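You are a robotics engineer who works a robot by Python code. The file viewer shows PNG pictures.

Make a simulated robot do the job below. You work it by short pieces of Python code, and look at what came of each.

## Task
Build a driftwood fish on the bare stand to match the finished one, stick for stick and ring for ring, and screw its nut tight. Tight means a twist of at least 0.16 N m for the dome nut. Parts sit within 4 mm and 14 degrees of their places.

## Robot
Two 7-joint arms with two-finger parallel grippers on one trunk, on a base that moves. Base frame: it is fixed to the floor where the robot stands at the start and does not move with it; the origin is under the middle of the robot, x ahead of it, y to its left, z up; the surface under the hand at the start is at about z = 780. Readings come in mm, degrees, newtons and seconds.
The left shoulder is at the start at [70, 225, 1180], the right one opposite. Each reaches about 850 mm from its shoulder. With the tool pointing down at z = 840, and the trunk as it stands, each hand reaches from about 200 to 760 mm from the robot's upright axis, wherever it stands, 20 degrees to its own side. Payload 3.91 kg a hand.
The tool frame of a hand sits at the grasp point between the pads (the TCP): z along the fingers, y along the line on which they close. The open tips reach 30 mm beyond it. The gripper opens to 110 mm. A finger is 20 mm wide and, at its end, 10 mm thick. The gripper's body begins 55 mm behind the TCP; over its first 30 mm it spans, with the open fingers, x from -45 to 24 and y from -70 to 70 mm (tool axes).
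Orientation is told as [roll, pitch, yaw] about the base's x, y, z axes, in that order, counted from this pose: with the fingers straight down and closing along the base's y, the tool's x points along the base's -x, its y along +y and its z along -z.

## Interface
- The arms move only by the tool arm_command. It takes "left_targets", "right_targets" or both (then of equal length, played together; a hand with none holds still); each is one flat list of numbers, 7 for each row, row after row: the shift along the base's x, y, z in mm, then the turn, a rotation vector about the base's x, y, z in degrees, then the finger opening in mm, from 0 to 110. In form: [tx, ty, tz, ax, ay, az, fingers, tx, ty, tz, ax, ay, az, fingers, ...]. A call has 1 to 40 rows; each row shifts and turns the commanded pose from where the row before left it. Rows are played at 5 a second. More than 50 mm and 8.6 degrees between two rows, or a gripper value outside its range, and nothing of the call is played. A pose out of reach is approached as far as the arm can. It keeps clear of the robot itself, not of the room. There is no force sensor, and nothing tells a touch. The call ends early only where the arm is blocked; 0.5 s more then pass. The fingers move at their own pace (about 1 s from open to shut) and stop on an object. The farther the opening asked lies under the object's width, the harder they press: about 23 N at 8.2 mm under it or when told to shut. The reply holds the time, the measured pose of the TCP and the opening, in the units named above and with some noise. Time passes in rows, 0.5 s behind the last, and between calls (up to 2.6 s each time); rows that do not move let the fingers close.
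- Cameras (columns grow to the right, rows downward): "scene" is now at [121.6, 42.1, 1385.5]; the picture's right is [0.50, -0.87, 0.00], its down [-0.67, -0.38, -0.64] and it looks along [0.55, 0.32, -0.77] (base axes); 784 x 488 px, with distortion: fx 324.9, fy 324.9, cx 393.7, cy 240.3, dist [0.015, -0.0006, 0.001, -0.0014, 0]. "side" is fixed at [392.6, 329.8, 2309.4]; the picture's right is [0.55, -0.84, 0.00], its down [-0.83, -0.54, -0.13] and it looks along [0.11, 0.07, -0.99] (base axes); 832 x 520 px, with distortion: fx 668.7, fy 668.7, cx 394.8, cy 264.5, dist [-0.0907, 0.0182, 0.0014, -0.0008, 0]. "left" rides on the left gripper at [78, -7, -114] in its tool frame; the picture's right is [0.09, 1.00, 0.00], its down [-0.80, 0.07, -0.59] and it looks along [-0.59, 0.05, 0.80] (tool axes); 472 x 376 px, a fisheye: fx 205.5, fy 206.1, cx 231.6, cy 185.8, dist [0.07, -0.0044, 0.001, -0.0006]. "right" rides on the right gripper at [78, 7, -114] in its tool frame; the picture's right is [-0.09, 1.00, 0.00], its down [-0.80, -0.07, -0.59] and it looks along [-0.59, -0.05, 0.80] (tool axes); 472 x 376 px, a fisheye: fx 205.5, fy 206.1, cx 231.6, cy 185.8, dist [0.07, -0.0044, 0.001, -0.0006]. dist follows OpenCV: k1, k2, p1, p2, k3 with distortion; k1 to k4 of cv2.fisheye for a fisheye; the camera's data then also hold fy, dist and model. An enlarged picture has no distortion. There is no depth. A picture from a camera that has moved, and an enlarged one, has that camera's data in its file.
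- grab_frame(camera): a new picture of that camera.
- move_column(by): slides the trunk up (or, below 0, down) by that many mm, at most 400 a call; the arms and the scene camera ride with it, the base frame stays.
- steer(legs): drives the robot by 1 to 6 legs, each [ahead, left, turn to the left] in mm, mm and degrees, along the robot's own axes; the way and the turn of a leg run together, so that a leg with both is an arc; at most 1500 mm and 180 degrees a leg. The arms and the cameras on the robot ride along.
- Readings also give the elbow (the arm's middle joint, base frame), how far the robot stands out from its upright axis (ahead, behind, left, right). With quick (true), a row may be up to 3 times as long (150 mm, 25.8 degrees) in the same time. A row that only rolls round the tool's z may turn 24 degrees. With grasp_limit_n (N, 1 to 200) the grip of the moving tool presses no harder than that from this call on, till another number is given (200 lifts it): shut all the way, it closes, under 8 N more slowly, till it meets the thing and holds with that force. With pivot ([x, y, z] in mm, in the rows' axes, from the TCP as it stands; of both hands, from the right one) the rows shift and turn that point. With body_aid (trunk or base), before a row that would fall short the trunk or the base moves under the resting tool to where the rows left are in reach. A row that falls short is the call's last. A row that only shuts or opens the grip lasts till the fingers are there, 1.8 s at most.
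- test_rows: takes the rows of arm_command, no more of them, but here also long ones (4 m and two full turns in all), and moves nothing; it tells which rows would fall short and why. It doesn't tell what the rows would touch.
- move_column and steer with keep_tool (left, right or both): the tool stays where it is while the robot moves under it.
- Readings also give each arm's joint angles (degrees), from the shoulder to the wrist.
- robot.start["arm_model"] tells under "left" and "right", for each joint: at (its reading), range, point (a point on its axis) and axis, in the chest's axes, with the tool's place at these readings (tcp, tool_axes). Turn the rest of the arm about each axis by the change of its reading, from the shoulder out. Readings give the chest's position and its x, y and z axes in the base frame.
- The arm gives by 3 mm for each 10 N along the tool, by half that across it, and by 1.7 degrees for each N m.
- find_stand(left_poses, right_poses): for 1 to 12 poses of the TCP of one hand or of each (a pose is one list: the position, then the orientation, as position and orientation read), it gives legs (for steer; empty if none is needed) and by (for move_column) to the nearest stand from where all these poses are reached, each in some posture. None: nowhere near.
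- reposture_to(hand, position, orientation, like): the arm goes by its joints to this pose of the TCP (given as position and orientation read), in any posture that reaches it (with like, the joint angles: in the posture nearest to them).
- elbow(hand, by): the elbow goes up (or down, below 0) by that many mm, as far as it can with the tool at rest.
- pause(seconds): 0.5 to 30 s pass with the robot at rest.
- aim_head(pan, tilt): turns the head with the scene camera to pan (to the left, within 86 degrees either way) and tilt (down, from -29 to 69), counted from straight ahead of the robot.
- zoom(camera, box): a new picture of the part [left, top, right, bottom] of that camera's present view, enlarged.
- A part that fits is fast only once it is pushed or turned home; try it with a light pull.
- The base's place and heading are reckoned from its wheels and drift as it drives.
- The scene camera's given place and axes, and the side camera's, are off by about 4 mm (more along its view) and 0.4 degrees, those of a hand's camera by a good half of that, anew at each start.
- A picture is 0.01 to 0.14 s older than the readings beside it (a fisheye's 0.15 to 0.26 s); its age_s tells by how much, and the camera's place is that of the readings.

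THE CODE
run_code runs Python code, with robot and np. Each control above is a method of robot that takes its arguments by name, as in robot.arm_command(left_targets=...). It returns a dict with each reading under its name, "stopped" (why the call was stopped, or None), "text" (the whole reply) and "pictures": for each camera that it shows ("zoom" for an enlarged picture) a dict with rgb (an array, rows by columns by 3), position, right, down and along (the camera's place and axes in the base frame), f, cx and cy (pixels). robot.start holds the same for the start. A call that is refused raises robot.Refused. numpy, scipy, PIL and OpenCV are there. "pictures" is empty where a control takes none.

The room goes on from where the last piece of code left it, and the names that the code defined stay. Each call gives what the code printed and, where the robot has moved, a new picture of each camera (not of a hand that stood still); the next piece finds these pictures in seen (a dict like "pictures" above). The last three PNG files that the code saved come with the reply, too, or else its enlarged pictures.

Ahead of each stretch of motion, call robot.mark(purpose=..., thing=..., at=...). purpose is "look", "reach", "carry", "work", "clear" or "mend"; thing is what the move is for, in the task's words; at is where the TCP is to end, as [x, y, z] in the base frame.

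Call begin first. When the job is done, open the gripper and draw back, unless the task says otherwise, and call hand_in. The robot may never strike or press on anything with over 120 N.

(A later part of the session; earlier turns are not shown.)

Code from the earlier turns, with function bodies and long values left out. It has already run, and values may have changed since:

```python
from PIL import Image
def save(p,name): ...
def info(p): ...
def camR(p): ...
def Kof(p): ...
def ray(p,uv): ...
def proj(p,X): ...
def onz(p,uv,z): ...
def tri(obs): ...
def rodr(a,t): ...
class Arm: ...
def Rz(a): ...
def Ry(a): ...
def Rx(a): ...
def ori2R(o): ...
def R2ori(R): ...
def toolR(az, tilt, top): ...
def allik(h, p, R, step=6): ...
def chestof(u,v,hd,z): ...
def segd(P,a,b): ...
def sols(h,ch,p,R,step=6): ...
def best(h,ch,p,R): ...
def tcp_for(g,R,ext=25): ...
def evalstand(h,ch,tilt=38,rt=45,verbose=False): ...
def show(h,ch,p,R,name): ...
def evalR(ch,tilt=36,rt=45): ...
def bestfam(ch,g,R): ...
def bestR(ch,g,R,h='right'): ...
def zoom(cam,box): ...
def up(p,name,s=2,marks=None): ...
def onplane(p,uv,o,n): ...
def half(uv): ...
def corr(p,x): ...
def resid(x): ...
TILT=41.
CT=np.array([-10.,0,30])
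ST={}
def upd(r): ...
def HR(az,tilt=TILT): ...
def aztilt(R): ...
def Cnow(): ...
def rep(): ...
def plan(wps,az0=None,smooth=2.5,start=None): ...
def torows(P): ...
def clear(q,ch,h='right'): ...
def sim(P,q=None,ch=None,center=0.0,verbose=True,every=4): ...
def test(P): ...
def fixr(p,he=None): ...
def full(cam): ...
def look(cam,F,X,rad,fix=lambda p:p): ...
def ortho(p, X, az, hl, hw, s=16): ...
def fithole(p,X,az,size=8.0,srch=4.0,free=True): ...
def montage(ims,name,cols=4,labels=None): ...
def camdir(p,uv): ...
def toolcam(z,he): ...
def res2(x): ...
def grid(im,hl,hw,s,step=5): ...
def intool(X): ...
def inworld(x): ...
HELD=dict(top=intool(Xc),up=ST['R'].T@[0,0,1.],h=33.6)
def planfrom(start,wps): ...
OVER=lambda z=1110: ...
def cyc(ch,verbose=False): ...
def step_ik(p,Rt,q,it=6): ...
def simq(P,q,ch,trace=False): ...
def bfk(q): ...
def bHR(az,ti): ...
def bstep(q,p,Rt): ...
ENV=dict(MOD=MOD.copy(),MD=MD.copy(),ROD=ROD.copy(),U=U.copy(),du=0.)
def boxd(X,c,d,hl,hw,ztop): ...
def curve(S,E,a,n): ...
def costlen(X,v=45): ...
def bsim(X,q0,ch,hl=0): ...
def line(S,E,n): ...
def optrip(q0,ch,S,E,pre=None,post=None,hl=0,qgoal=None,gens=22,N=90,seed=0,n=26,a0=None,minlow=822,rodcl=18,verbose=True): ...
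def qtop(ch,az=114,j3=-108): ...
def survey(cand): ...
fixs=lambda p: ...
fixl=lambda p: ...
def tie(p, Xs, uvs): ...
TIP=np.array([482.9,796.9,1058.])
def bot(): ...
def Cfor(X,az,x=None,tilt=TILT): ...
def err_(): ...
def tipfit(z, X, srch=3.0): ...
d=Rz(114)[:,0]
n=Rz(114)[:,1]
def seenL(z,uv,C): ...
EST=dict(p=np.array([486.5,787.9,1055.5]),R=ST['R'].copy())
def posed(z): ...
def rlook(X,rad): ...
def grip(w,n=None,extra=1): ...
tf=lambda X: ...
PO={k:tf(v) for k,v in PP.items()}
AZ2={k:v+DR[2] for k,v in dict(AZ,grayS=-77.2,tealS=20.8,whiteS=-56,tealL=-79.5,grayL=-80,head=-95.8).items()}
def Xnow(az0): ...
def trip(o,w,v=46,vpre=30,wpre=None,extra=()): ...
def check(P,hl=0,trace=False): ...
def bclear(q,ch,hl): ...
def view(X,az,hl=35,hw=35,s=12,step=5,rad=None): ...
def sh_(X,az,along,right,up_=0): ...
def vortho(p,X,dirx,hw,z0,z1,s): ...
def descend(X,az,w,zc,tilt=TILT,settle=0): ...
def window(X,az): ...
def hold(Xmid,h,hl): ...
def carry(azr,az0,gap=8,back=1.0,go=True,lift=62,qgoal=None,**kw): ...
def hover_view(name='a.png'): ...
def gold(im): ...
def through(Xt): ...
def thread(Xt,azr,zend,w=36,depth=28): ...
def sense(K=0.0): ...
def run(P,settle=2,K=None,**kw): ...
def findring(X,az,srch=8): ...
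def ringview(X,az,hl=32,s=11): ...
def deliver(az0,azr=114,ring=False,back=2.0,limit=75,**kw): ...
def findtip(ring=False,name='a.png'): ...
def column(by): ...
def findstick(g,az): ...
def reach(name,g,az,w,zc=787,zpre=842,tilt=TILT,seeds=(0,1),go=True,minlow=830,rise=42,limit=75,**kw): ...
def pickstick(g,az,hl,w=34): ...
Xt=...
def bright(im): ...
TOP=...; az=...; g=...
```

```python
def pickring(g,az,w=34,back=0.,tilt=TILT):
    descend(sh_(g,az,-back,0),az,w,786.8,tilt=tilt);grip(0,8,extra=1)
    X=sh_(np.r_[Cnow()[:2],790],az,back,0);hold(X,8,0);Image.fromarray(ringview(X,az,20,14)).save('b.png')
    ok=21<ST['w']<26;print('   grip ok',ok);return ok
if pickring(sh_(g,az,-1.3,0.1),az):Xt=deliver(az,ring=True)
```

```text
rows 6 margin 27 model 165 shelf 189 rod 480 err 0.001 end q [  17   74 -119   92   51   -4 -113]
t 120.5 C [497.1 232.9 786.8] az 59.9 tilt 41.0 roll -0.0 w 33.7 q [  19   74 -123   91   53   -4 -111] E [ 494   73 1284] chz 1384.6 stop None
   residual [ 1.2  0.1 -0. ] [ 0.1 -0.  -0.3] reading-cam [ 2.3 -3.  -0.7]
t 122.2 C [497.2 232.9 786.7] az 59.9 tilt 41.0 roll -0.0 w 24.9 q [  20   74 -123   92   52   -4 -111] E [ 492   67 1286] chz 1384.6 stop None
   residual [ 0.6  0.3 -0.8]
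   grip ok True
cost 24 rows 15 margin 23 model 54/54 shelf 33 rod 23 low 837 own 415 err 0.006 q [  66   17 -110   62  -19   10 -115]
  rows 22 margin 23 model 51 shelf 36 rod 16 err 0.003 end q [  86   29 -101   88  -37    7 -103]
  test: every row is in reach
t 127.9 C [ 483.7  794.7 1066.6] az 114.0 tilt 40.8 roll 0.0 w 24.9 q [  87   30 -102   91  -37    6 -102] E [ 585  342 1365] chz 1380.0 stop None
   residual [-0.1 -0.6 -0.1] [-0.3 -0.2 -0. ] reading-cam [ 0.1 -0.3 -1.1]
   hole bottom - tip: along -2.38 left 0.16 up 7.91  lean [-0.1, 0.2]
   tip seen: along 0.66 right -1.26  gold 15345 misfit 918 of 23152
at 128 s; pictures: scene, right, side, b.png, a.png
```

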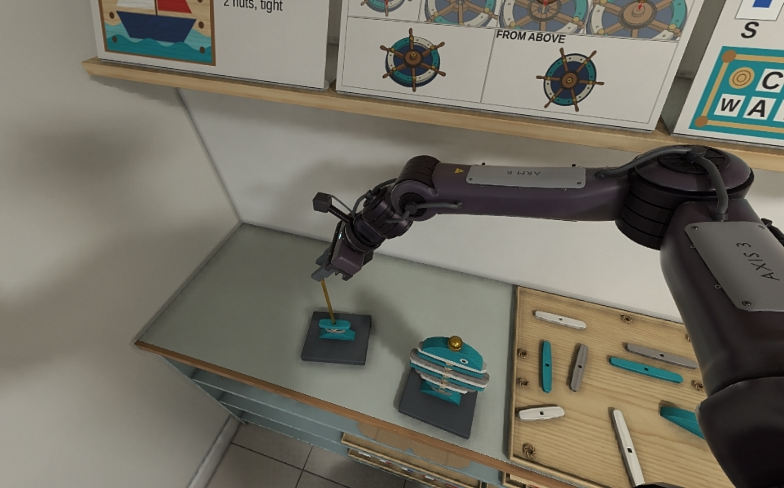

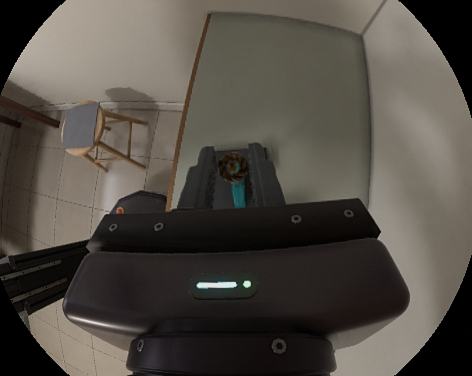

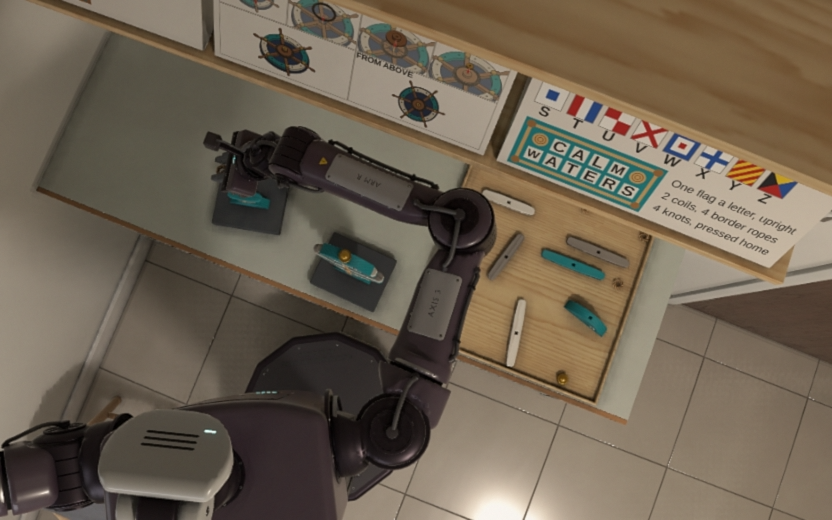

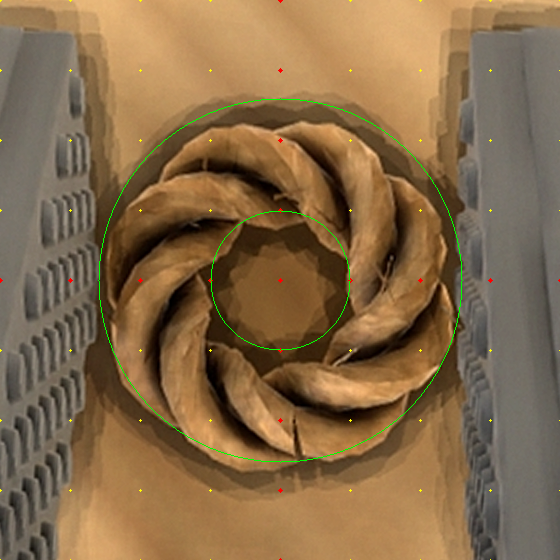

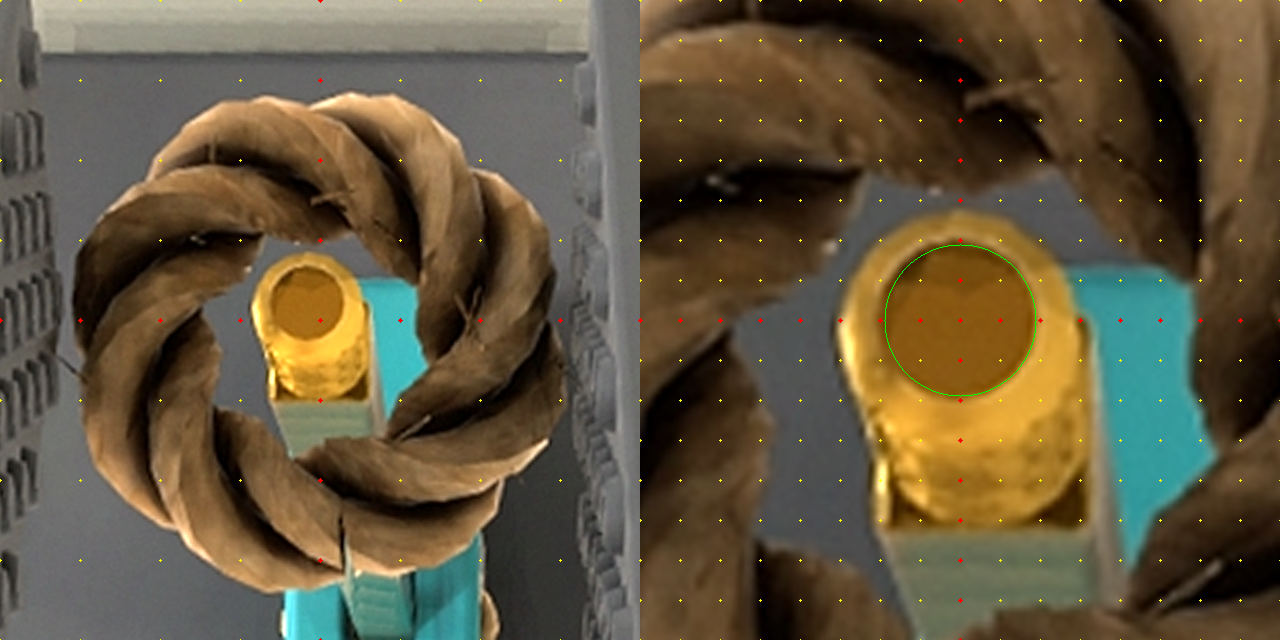

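```python
def adj(along,right):
    az=aztilt(ST['R'])[0];HELD['top']=intool(sh_(inworld(HELD['top']),az,along,right))
adj(-1.05,-0.05)
if thread(Xt,114,TOP+1.0):
    TOP+=8
    g=PO['whiteS'];az=AZ2['whiteS']+180
    if reach('short white stick',g,az,40):
        g=findstick(g,az);montage([view(g,az,58,40,8)],'a.png')
```

```text
t 130.2 C [ 481.1  798.  1030.7] az 114.0 tilt 41.0 roll -0.0 w 24.9 q [  84   28 -103   87  -34    6 -104] E [ 581  347 1344] chz 1380.0 stop None
   residual [1.1 0.4 0. ] [ 0.1  0.  -0. ] reading-cam [-1.1  0.4  0.3]
   gold at tip 0.61, z residual 0.0, width 24.9
  rows 10 margin 36 model 59 shelf 37 rod 0 err 0.001 end q [  67   17 -110   64  -20   10 -115]
t 132.6 C [481.3 797.7 867.5] az 114.0 tilt 41.0 roll 0.0 w 23.5 q [  67   18 -110   64  -20    9 -116] E [ 545  385 1257] chz 1380.0 stop None
   residual [ 0.8 -1.2 -1. ] [ 0.1 -0.2  0.1] reading-cam [-0.6 -0.5 -0.2]
t 133.4 C [481.4 797.6 867.4] az 114.0 tilt 41.0 roll 0.1 w 36.3 q [  67   18 -110   64  -20    9 -116] E [ 545  385 1257] chz 1380.0 stop None
   residual [ 0.9 -1.1 -0.9]
cost 22 rows 11 margin 10 model 54/54 shelf 59 rod 33 low 848 own 417 err 0.004 q [  58   70 -133   77    1   40 -154]
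  rows 15 margin 10 model 50 shelf 59 rod 0 err 0.003 end q [  71   80 -136   88  -14   38 -162]
  test: every row is in reach
t 137.7 C [551.1 297.3 840.9] az 124.8 tilt 40.9 roll -0.0 w 40.3 q [  65   79 -130   87  -14   38 -162] E [ 529   88 1342] chz 1385.5 stop None
   residual [ 2.9  1.3 -1.4] [-0.1  0.   0.2] reading-cam [-0.1  0.3  0. ]
   hole [ 1.2 -0.5 -0. ] az 124.7
at 138 s; pictures: scene, right, side, b.png, c.png, a.png
```

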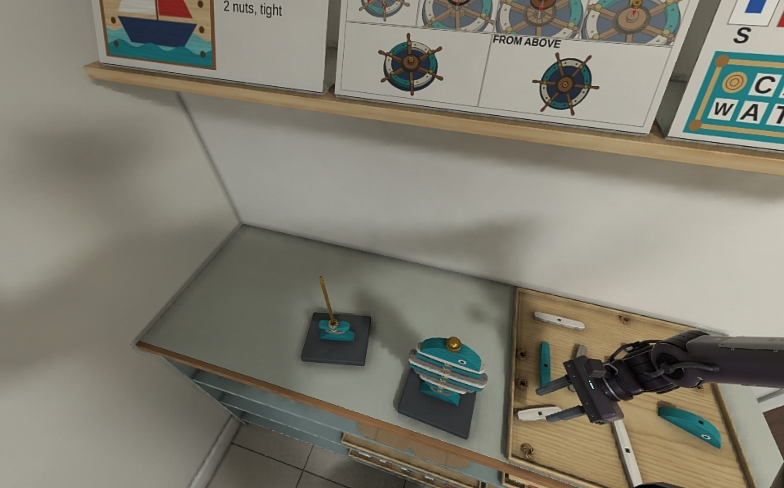

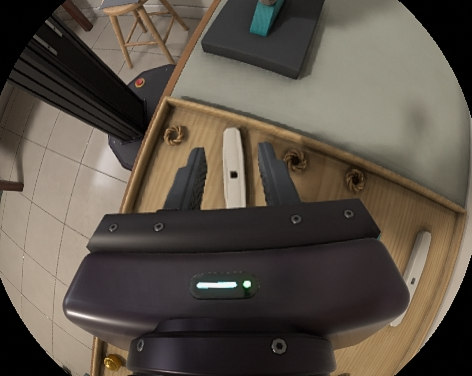

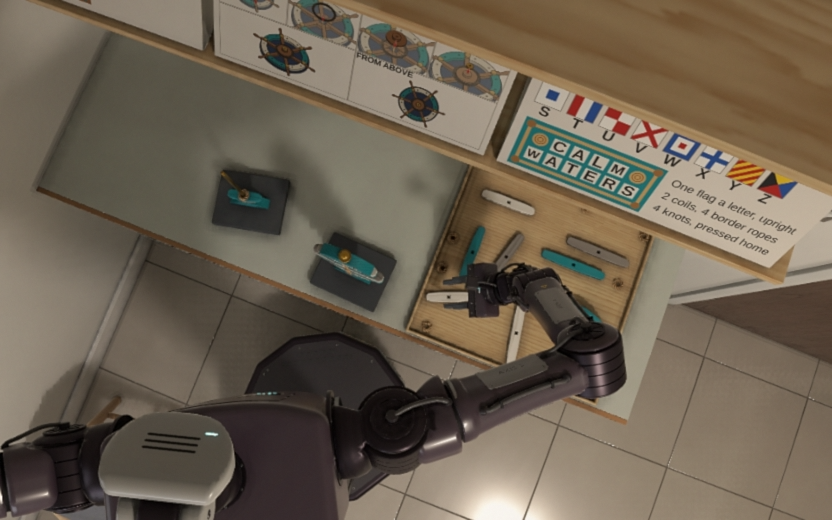

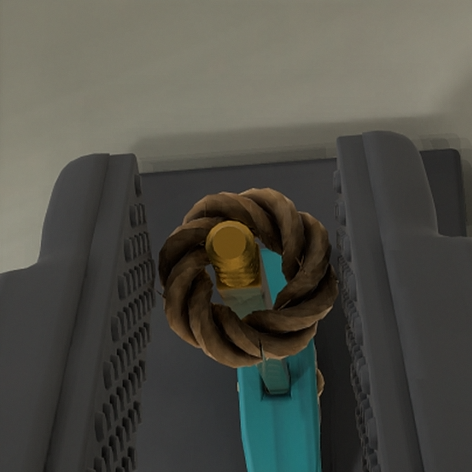

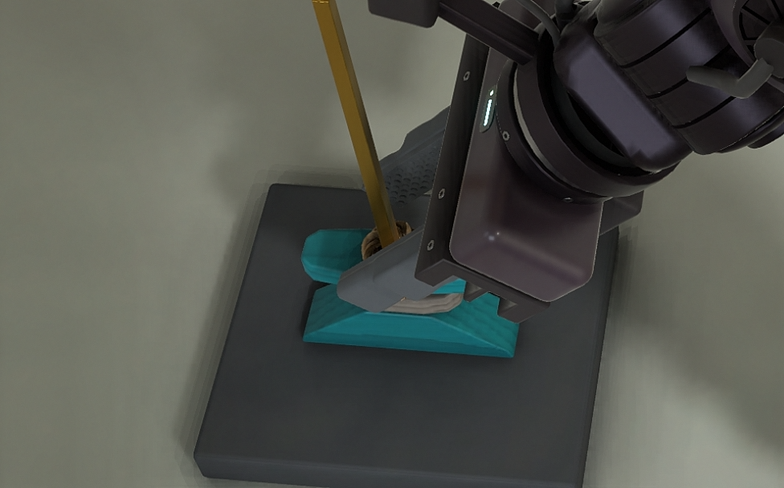

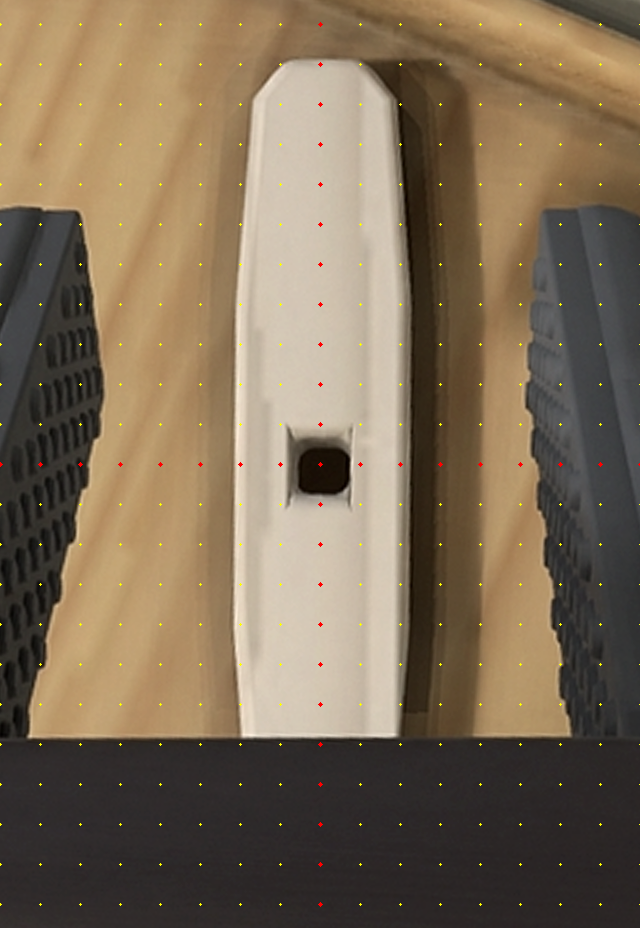

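```python
def stackview(name='c.png',s=4):
    z=fixs(look('scene',full('scene'),np.r_[TIP[:2],(TOP+802)/2],max(85,(TOP-802)*0.5),fixs));Image.fromarray(vortho(z,TIP+11*n,-d,90,790,TOP+45,s)).save(name)
stackview(s=6)
az=124.5
if pickstick(sh_(g,az,-0.3,0.3),az,50):Xt=deliver(az)
```

```text
rows 6 margin 10 model 122 shelf 133 rod 424 err 0.001 end q [  54   69 -128   75   -1   40 -155]
t 139.8 C [550.5 295.7 787.5] az 124.5 tilt 41.0 roll -0.0 w 34.3 q [  53   70 -127   76   -1   40 -156] E [ 541  118 1306] chz 1385.5 stop None
   residual [-0.2 -0.6  0.4] [0.1 0.2 0.1] reading-cam [-0.1 -0.5 -0.1]
t 141.4 C [550.5 295.7 787.6] az 124.5 tilt 41.0 roll 0.0 w 21.7 q [  53   70 -127   76   -1   40 -156] E [ 539  115 1306] chz 1385.5 stop None
   residual [-0.5 -0.2  0.8]
   window along -1.53 right 0.00 size 5.6 x 6.5
   grip ok True
cost 27 rows 13 margin 9 model 54/54 shelf 33 rod 13 low 848 own 418 err 0.004 q [  68   17 -111   63  -19   10 -114]
  rows 19 margin 11 model 50 shelf 34 rod 0 err 0.002 end q [  87   28 -103   88  -36    7 -102]
  test: every row is in reach
t 146.7 C [ 482.7  796.6 1067.9] az 113.7 tilt 41.0 roll 0.2 w 21.7 q [  87   30 -101   91  -37    6 -101] E [ 583  344 1364] chz 1383.5 stop None
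   residual [-0.9  0.2  0.6] [ 0.1 -0.3 -0.5] reading-cam [-0.  -1.3  0.7]
   hole bottom - tip: along -1.70 left 0.28 up 8.35  lean [-0.2, -0.0]
   tip seen: along -0.60 right 0.24  gold 6376 misfit 213 of 12873
at 147 s; pictures: scene, right, side, c.png, b.png, a.png
```

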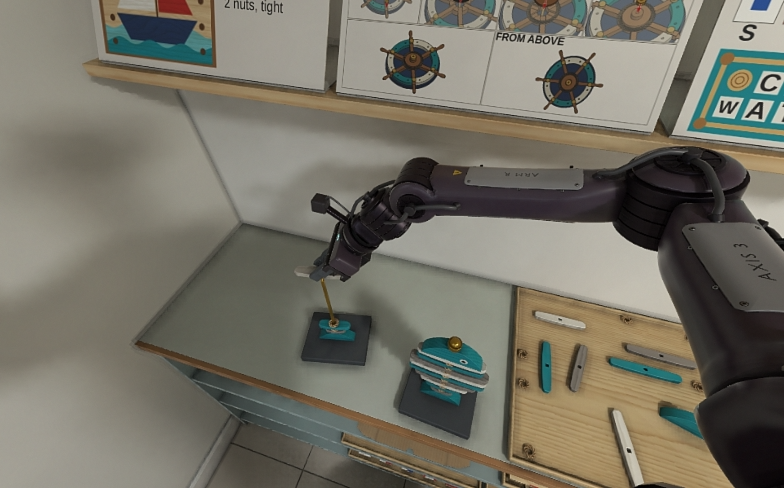

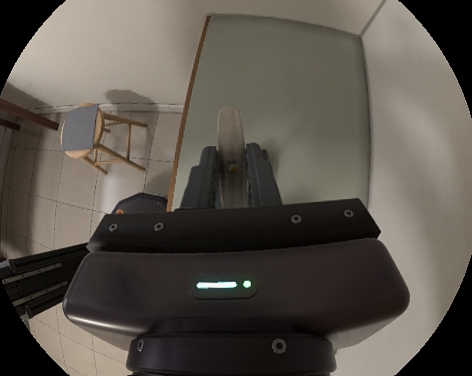

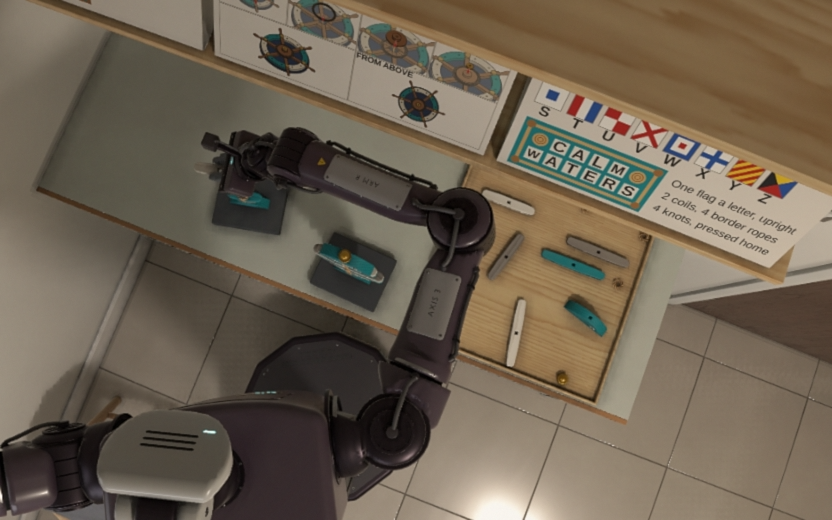

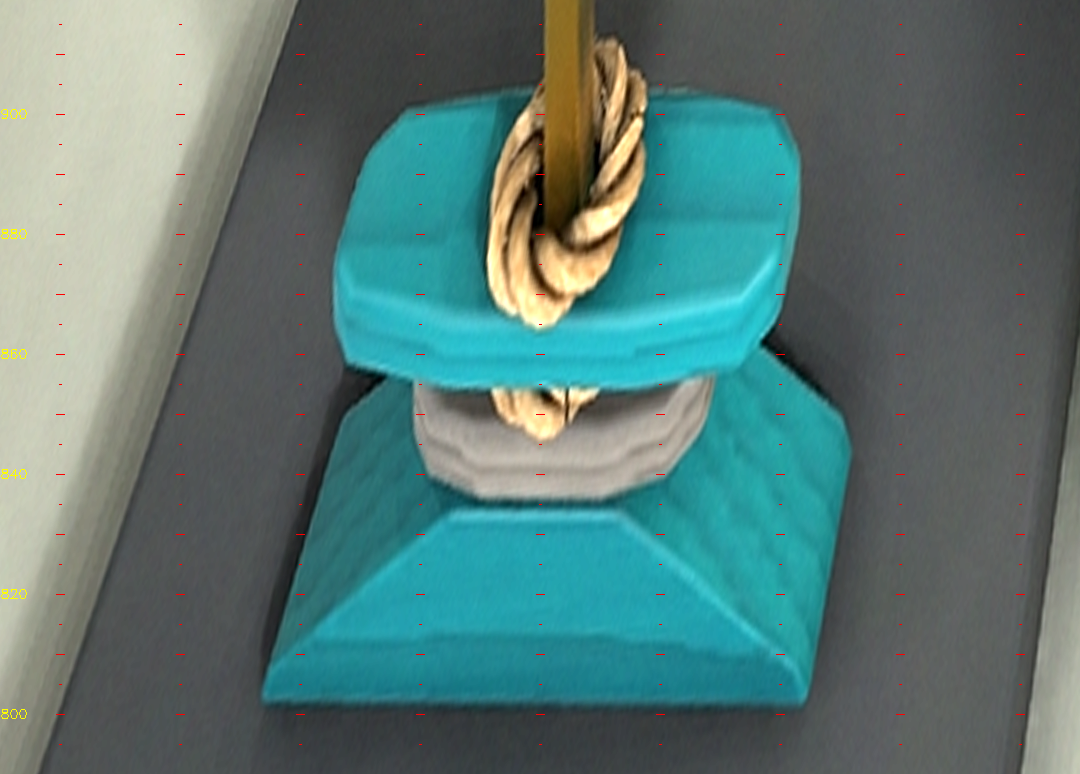

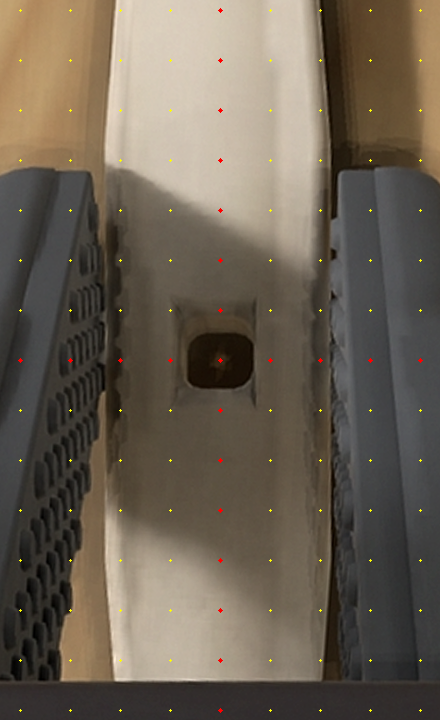

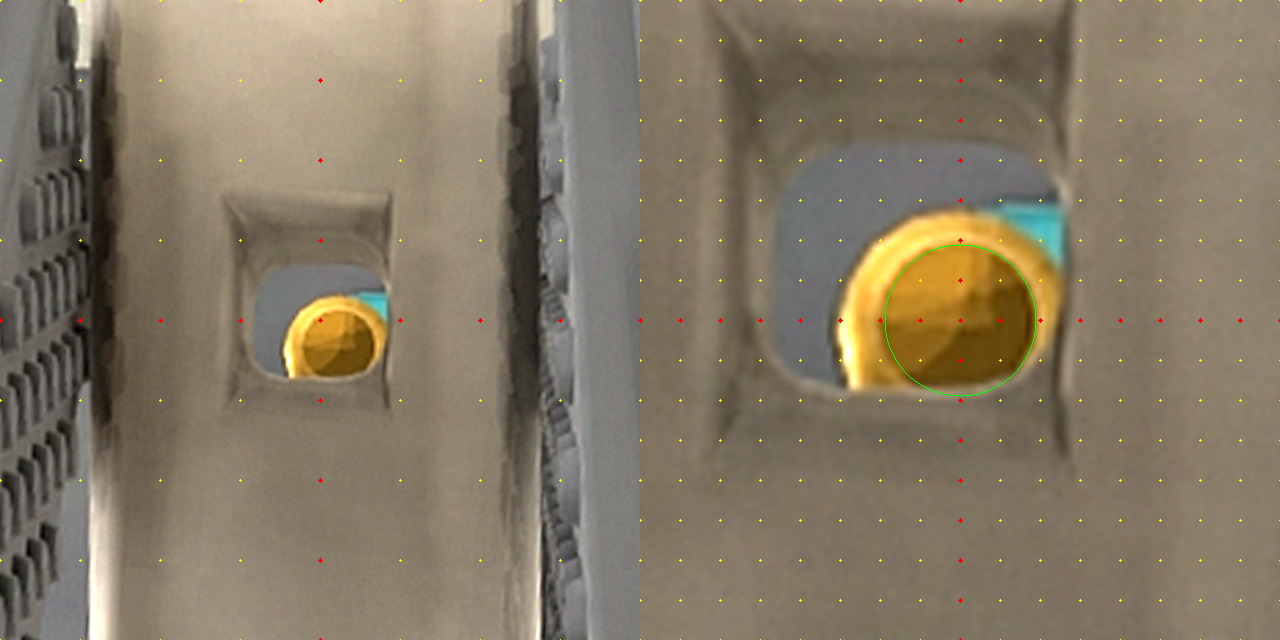

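```python
if thread(Xt,114,TOP+1.0):
    TOP+=12
    g=np.r_[PO['ring3'][:2],790];az=24
    if reach('third rope ring',g,az,36):
        g=findring(g,az);montage([ringview(g,az,40,10)],'a.png')
```

```text
t 149.1 C [ 482.7  797.8 1031.6] az 114.0 tilt 41.0 roll -0.0 w 21.7 q [  84   28 -103   87  -34    6 -104] E [ 579  349 1350] chz 1383.5 stop None
   residual [-0.9 -0.1  2.6] [-0.2  0.1 -0.1] reading-cam [-0.3  0.1  0.8]
   gold at tip 0.62, z residual 2.6, width 21.7
NOT THROUGH
at 149 s; pictures: scene, right, side, b.png
```

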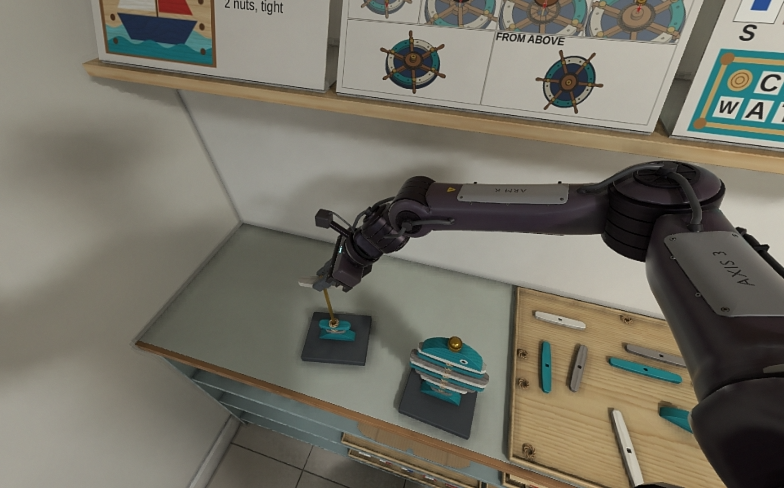

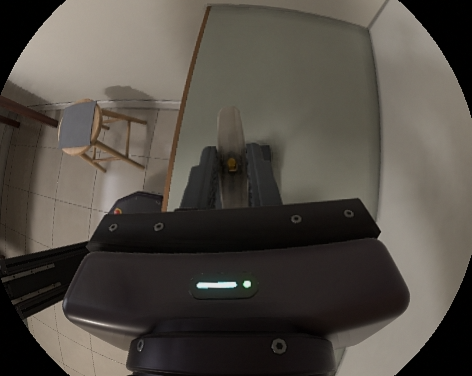

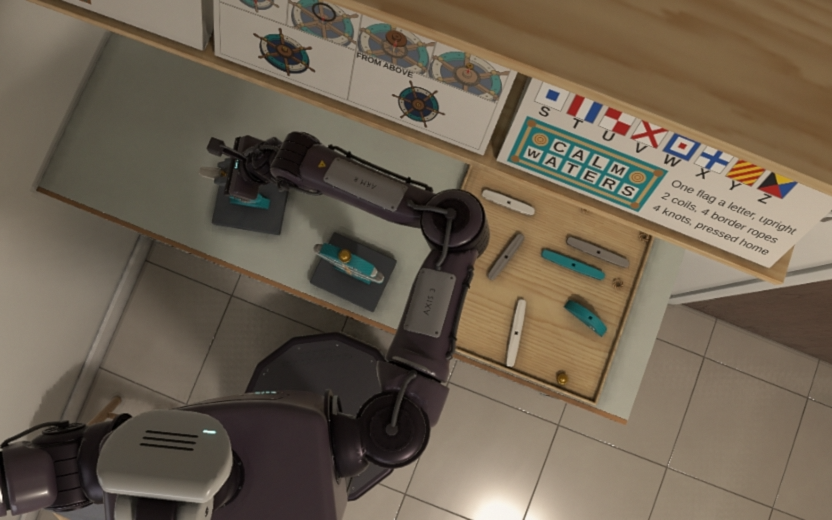

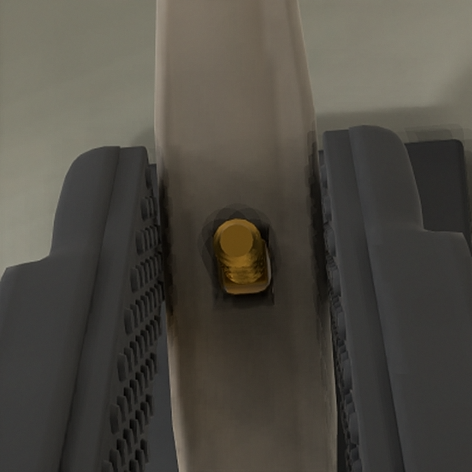

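```python
def slide(Xt,azr,zend,w=36):
    f=lambda dz:Cfor(np.array(Xt)+[0,0,dz],azr);dz=zend-Xt[2];dn=inworld(bot())[2]-Xt[2]
    wp=[(f(dz+10),azr,TILT,0,24)] if dz+10<dn-5 else []
    P=plan(wp+[(f(dz),azr,TILT,0,7)],az0=azr,smooth=2);check(P);run(P,settle=0,K=0.2)
    if ST['res'][2]>3.5:print('HELD UP');return False
    robot.mark(purpose='clear',thing=HELD.get('name','part'),at=list(ST['p']))
    grip(w,extra=0)
    zs=look('scene',full('scene'),np.r_[TIP[:2],zend+5],90,fixs);up(zs,'c.png',1);return True
def through(Xt):
    az=aztilt(ST['R'])[0];z=rlook(Xt,14);G=gold(ortho(z,Xt,az,1.2,1.2,10));print('   gold at tip %.2f, z residual %.1f, width %.1f'%(np.median(G),ST['res'][2],ST['w']))
    return np.median(G)>0.52 and ST['res'][2]<3.0,z
zl=look('left',full('left'),TIP+[0,0,-20],50,fixl);up(zl,'b.png',1.5)
if slide(Xt,114,TOP+1.0):
    TOP+=12
    g=np.r_[PO['ring3'][:2],790];az=24
    if reach('third rope ring',g,az,36):
        g=findring(g,az);montage([ringview(g,az,40,10)],'a.png')
```

```text
rows 10 margin 37 model 65 shelf 37 rod 0 err 0.001 end q [  67   17 -110   64  -20   10 -115]
t 151.3 C [482.8 797.8 876.6] az 114.0 tilt 41.0 roll -0.0 w 21.7 q [  68   19 -109   66  -20    9 -115] E [ 543  382 1264] chz 1383.5 stop None
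   residual [ 0.3 -0.4  0.4] [-0.1  0.1 -0.1] reading-cam [ 1.4 -0.8 -1.7]
t 152.0 C [482.8 797.7 876.7] az 114.0 tilt 41.0 roll -0.0 w 35.7 q [  68   19 -109   66  -21    9 -115] E [ 543  382 1264] chz 1383.5 stop None
   residual [ 0.  -0.2  0.3]
cost 24 rows 14 margin 13 model 53/53 shelf 66 rod 20 low 830 own 279 err 0.007 q [   8   59 -108  101   65  -42 -110]
  rows 18 margin 12 model 50 shelf 72 rod -1 err 0.005 end q [   9   66 -109  114   71  -42 -118]
  test: every row is in reach
t 156.9 C [468.8 302.8 843.6] az 24.2 tilt 40.9 roll -0.1 w 35.7 q [   9   67 -109  114   70  -41 -117] E [ 477   77 1253] chz 1385.0 stop None
   residual [ 0.4 -1.4  2.1] [0.1 0.1 0.2] reading-cam [ 1.  -2.7  0.6]
   ring along 1.38 right 2.25 score 0.60
at 157 s; pictures: scene, right, side, b.png, c.png, a.png
```

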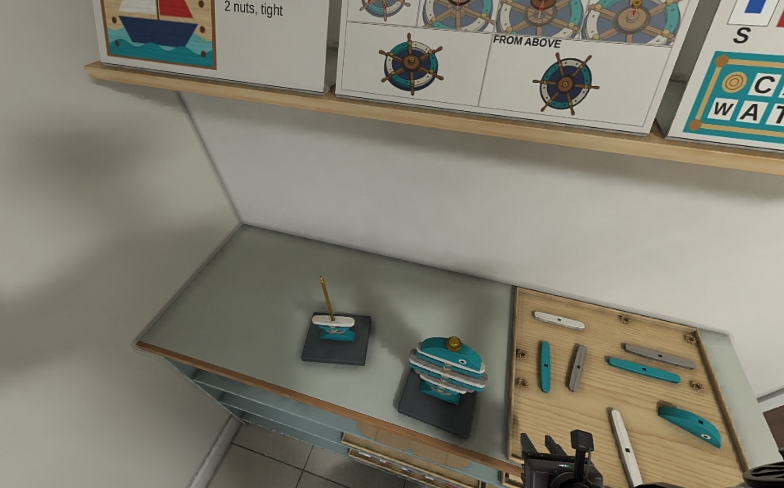

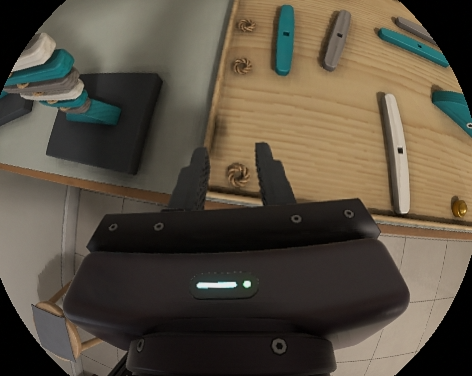

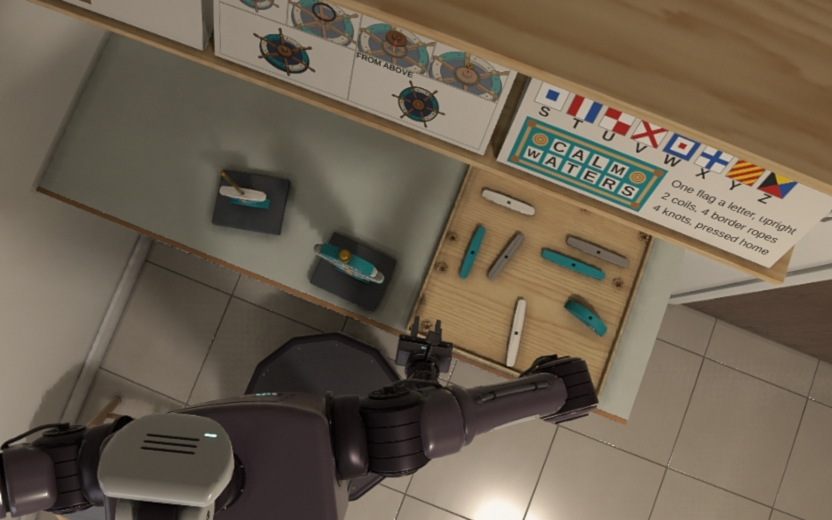

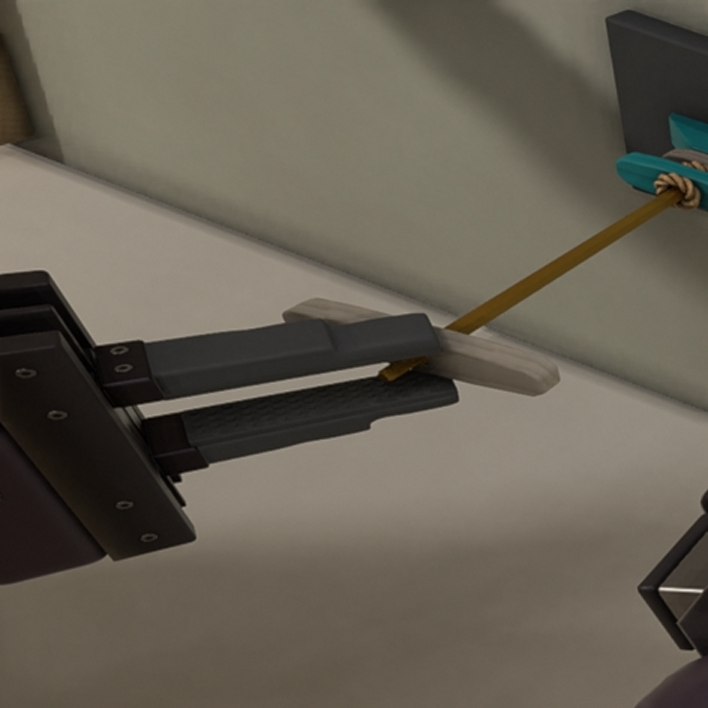

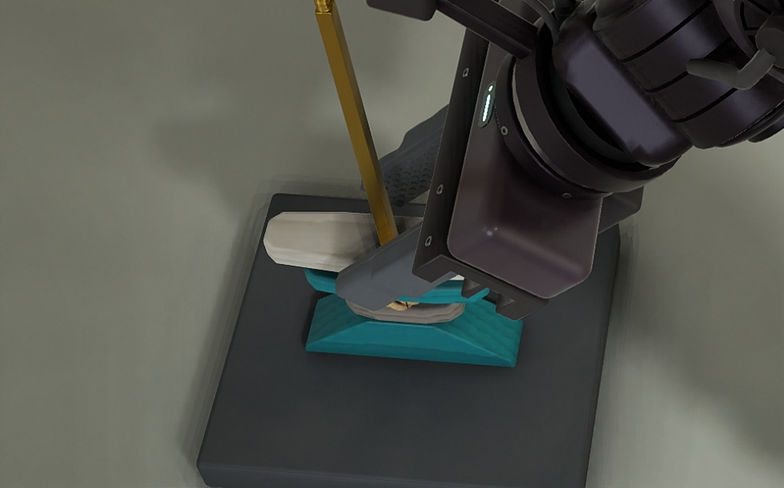

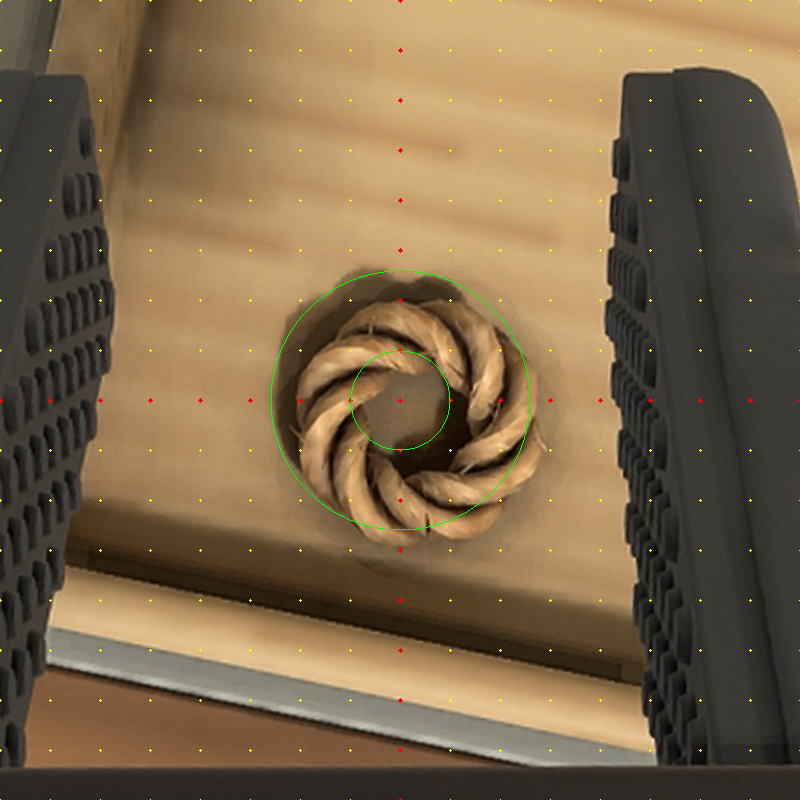

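```python
if pickring(sh_(g,az,-2.3,1.8),az,w=33):Xt=deliver(az,ring=True)
```

```text
rows 6 margin 13 model 91 shelf 218 rod 405 err 0.000 end q [   8   60 -108  101   65  -41 -109]
t 159.1 C [469.2 299.8 786.6] az 24.0 tilt 41.0 roll 0.0 w 33.6 q [   9   60 -109  101   66  -42 -109] E [ 468   93 1216] chz 1382.0 stop None
   residual [-1.1  0.9 -1. ] [-0.2  0.  -0. ] reading-cam [-0.2 -1.6 -1.2]
t 160.3 C [469.1 299.9 786.5] az 24.0 tilt 41.0 roll 0.0 w 24.9 q [   9   60 -109  101   66  -41 -109] E [ 470   93 1215] chz 1382.0 stop None
   residual [-1.2  0.2 -1.2]
   grip ok True
cost 28 rows 16 margin 12 model 54/54 shelf 31 rod 19 low 841 own 282 err 0.012 q [  66   19 -105   66  -24    8 -118]
  rows 22 margin 14 model 48 shelf 35 rod 16 err 0.005 end q [  83   29  -96   88  -41    5 -105]
  test: every row is in reach
t 165.8 C [ 484.3  795.1 1065.3] az 114.1 tilt 41.0 roll 0.0 w 24.9 q [  83   30  -97   90  -40    5 -105] E [ 584  340 1348] chz 1384.0 stop None
   residual [ 1.  0. -2.] [-0.  -0.1  0.2] reading-cam [ 0.4 -0.5  0.5]
   hole bottom - tip: along -2.24 left -0.57 up 6.77  lean [-0.0, 0.0]
   tip seen: along -1.98 right -0.84  gold 9605 misfit 241 of 22856
at 166 s; pictures: scene, right, side, b.png, a.png
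```

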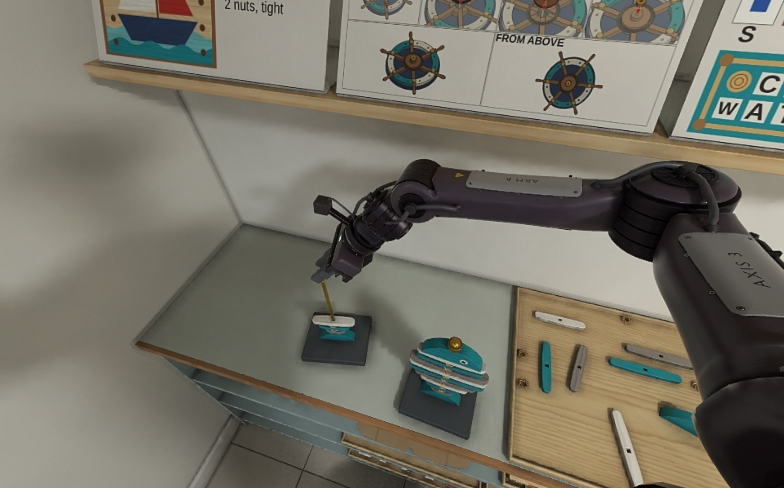

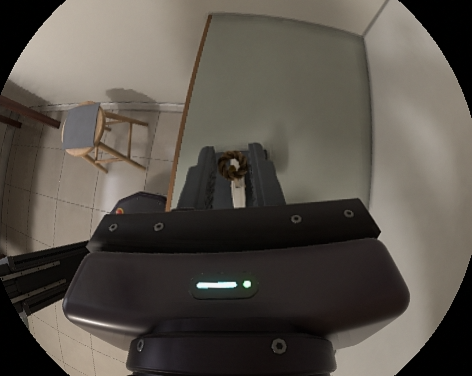

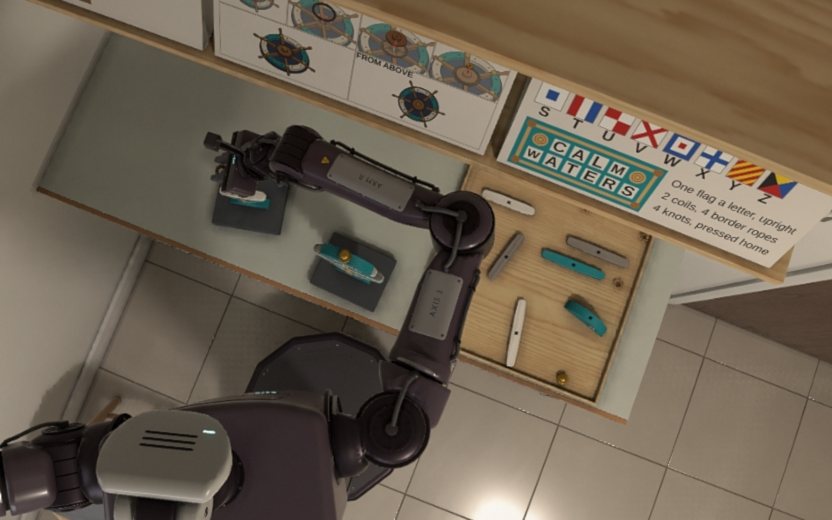

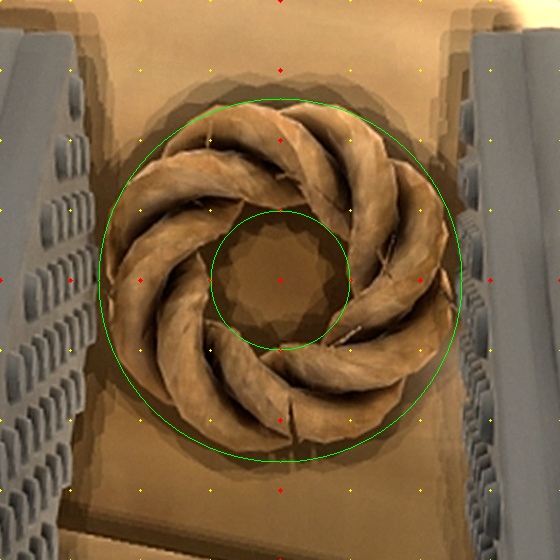

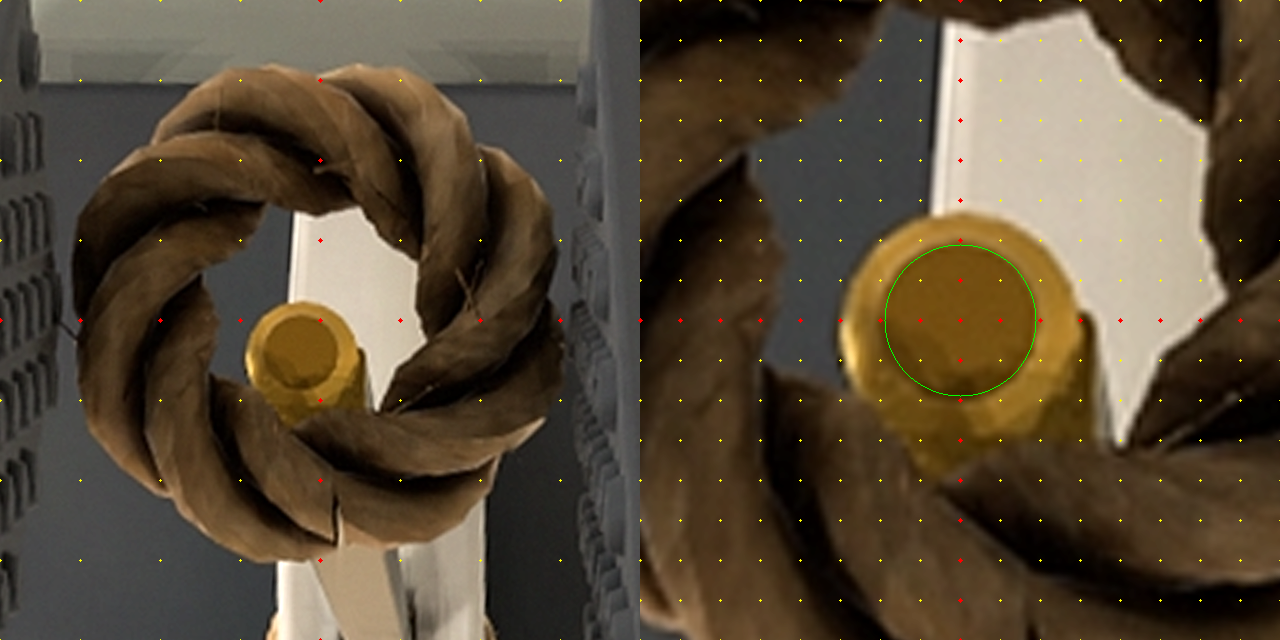

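```python
adj(0.35,-0.1)
if thread(Xt,114,TOP+1.0):
    TOP+=8
    g=PO['grayM'];az=AZ2['grayM']
    if reach('middle grey stick',g,az,40):
        g=findstick(g,az);montage([view(g,az,70,40,7)],'a.png');stackview(s=5)
```

```text
t 168.4 C [ 483.2  794.5 1030.5] az 114.0 tilt 41.0 roll -0.0 w 23.6 q [  80   30  -98   88  -36    3 -107] E [ 579  342 1333] chz 1383.7 stop None
   residual [ 0.1 -0.   1.1] [ 0.2 -0.1 -0.4] reading-cam [ 0.6 -1.1 -0.7]
   gold at tip 0.61, z residual 1.1, width 23.6
  rows 9 margin 41 model 70 shelf 41 rod 5 err 0.001 end q [  66   20 -105   67  -24    8 -118]
t 170.5 C [483.  794.5 887.6] az 113.9 tilt 41.0 roll 0.0 w 23.6 q [  66   21 -104   69  -24    6 -118] E [ 547  371 1264] chz 1383.7 stop None
   residual [-0.8 -0.2  0.3] [ 0.2 -0.1 -0.3] reading-cam [-0.7 -1.1 -0.6]
t 171.4 C [482.9 794.4 887.5] az 113.9 tilt 41.0 roll 0.0 w 36.2 q [  66   21 -104   69  -24    6 -118] E [ 547  371 1264] chz 1383.3 stop None
   residual [-2.  -0.5 -0.4]
cost 21 rows 15 margin 41 model 56/56 shelf 69 rod 30 low 843 own 424 err 0.004 q [  34   71 -105   88   13  -43  -54]
  rows 19 margin 42 model 54 shelf 72 rod 0 err 0.002 end q [  37   81 -104  100   10  -45  -56]
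  test: every row is in reach
t 177.2 C [698.4 237.  841.9] az -1.8 tilt 41.1 roll -0.1 w 40.0 q [  35   81 -102  100   11  -45  -57] E [ 512   69 1330] chz 1385.2 stop None
   residual [-1.2  0.2 -0.1] [ 0.1 -0.1  0.1] reading-cam [-0.9 -2.1 -0.8]
   hole [ 3.3 -1.2  0.1] az -1.9
at 177 s; pictures: scene, right, side, b.png, a.png, c.png
```

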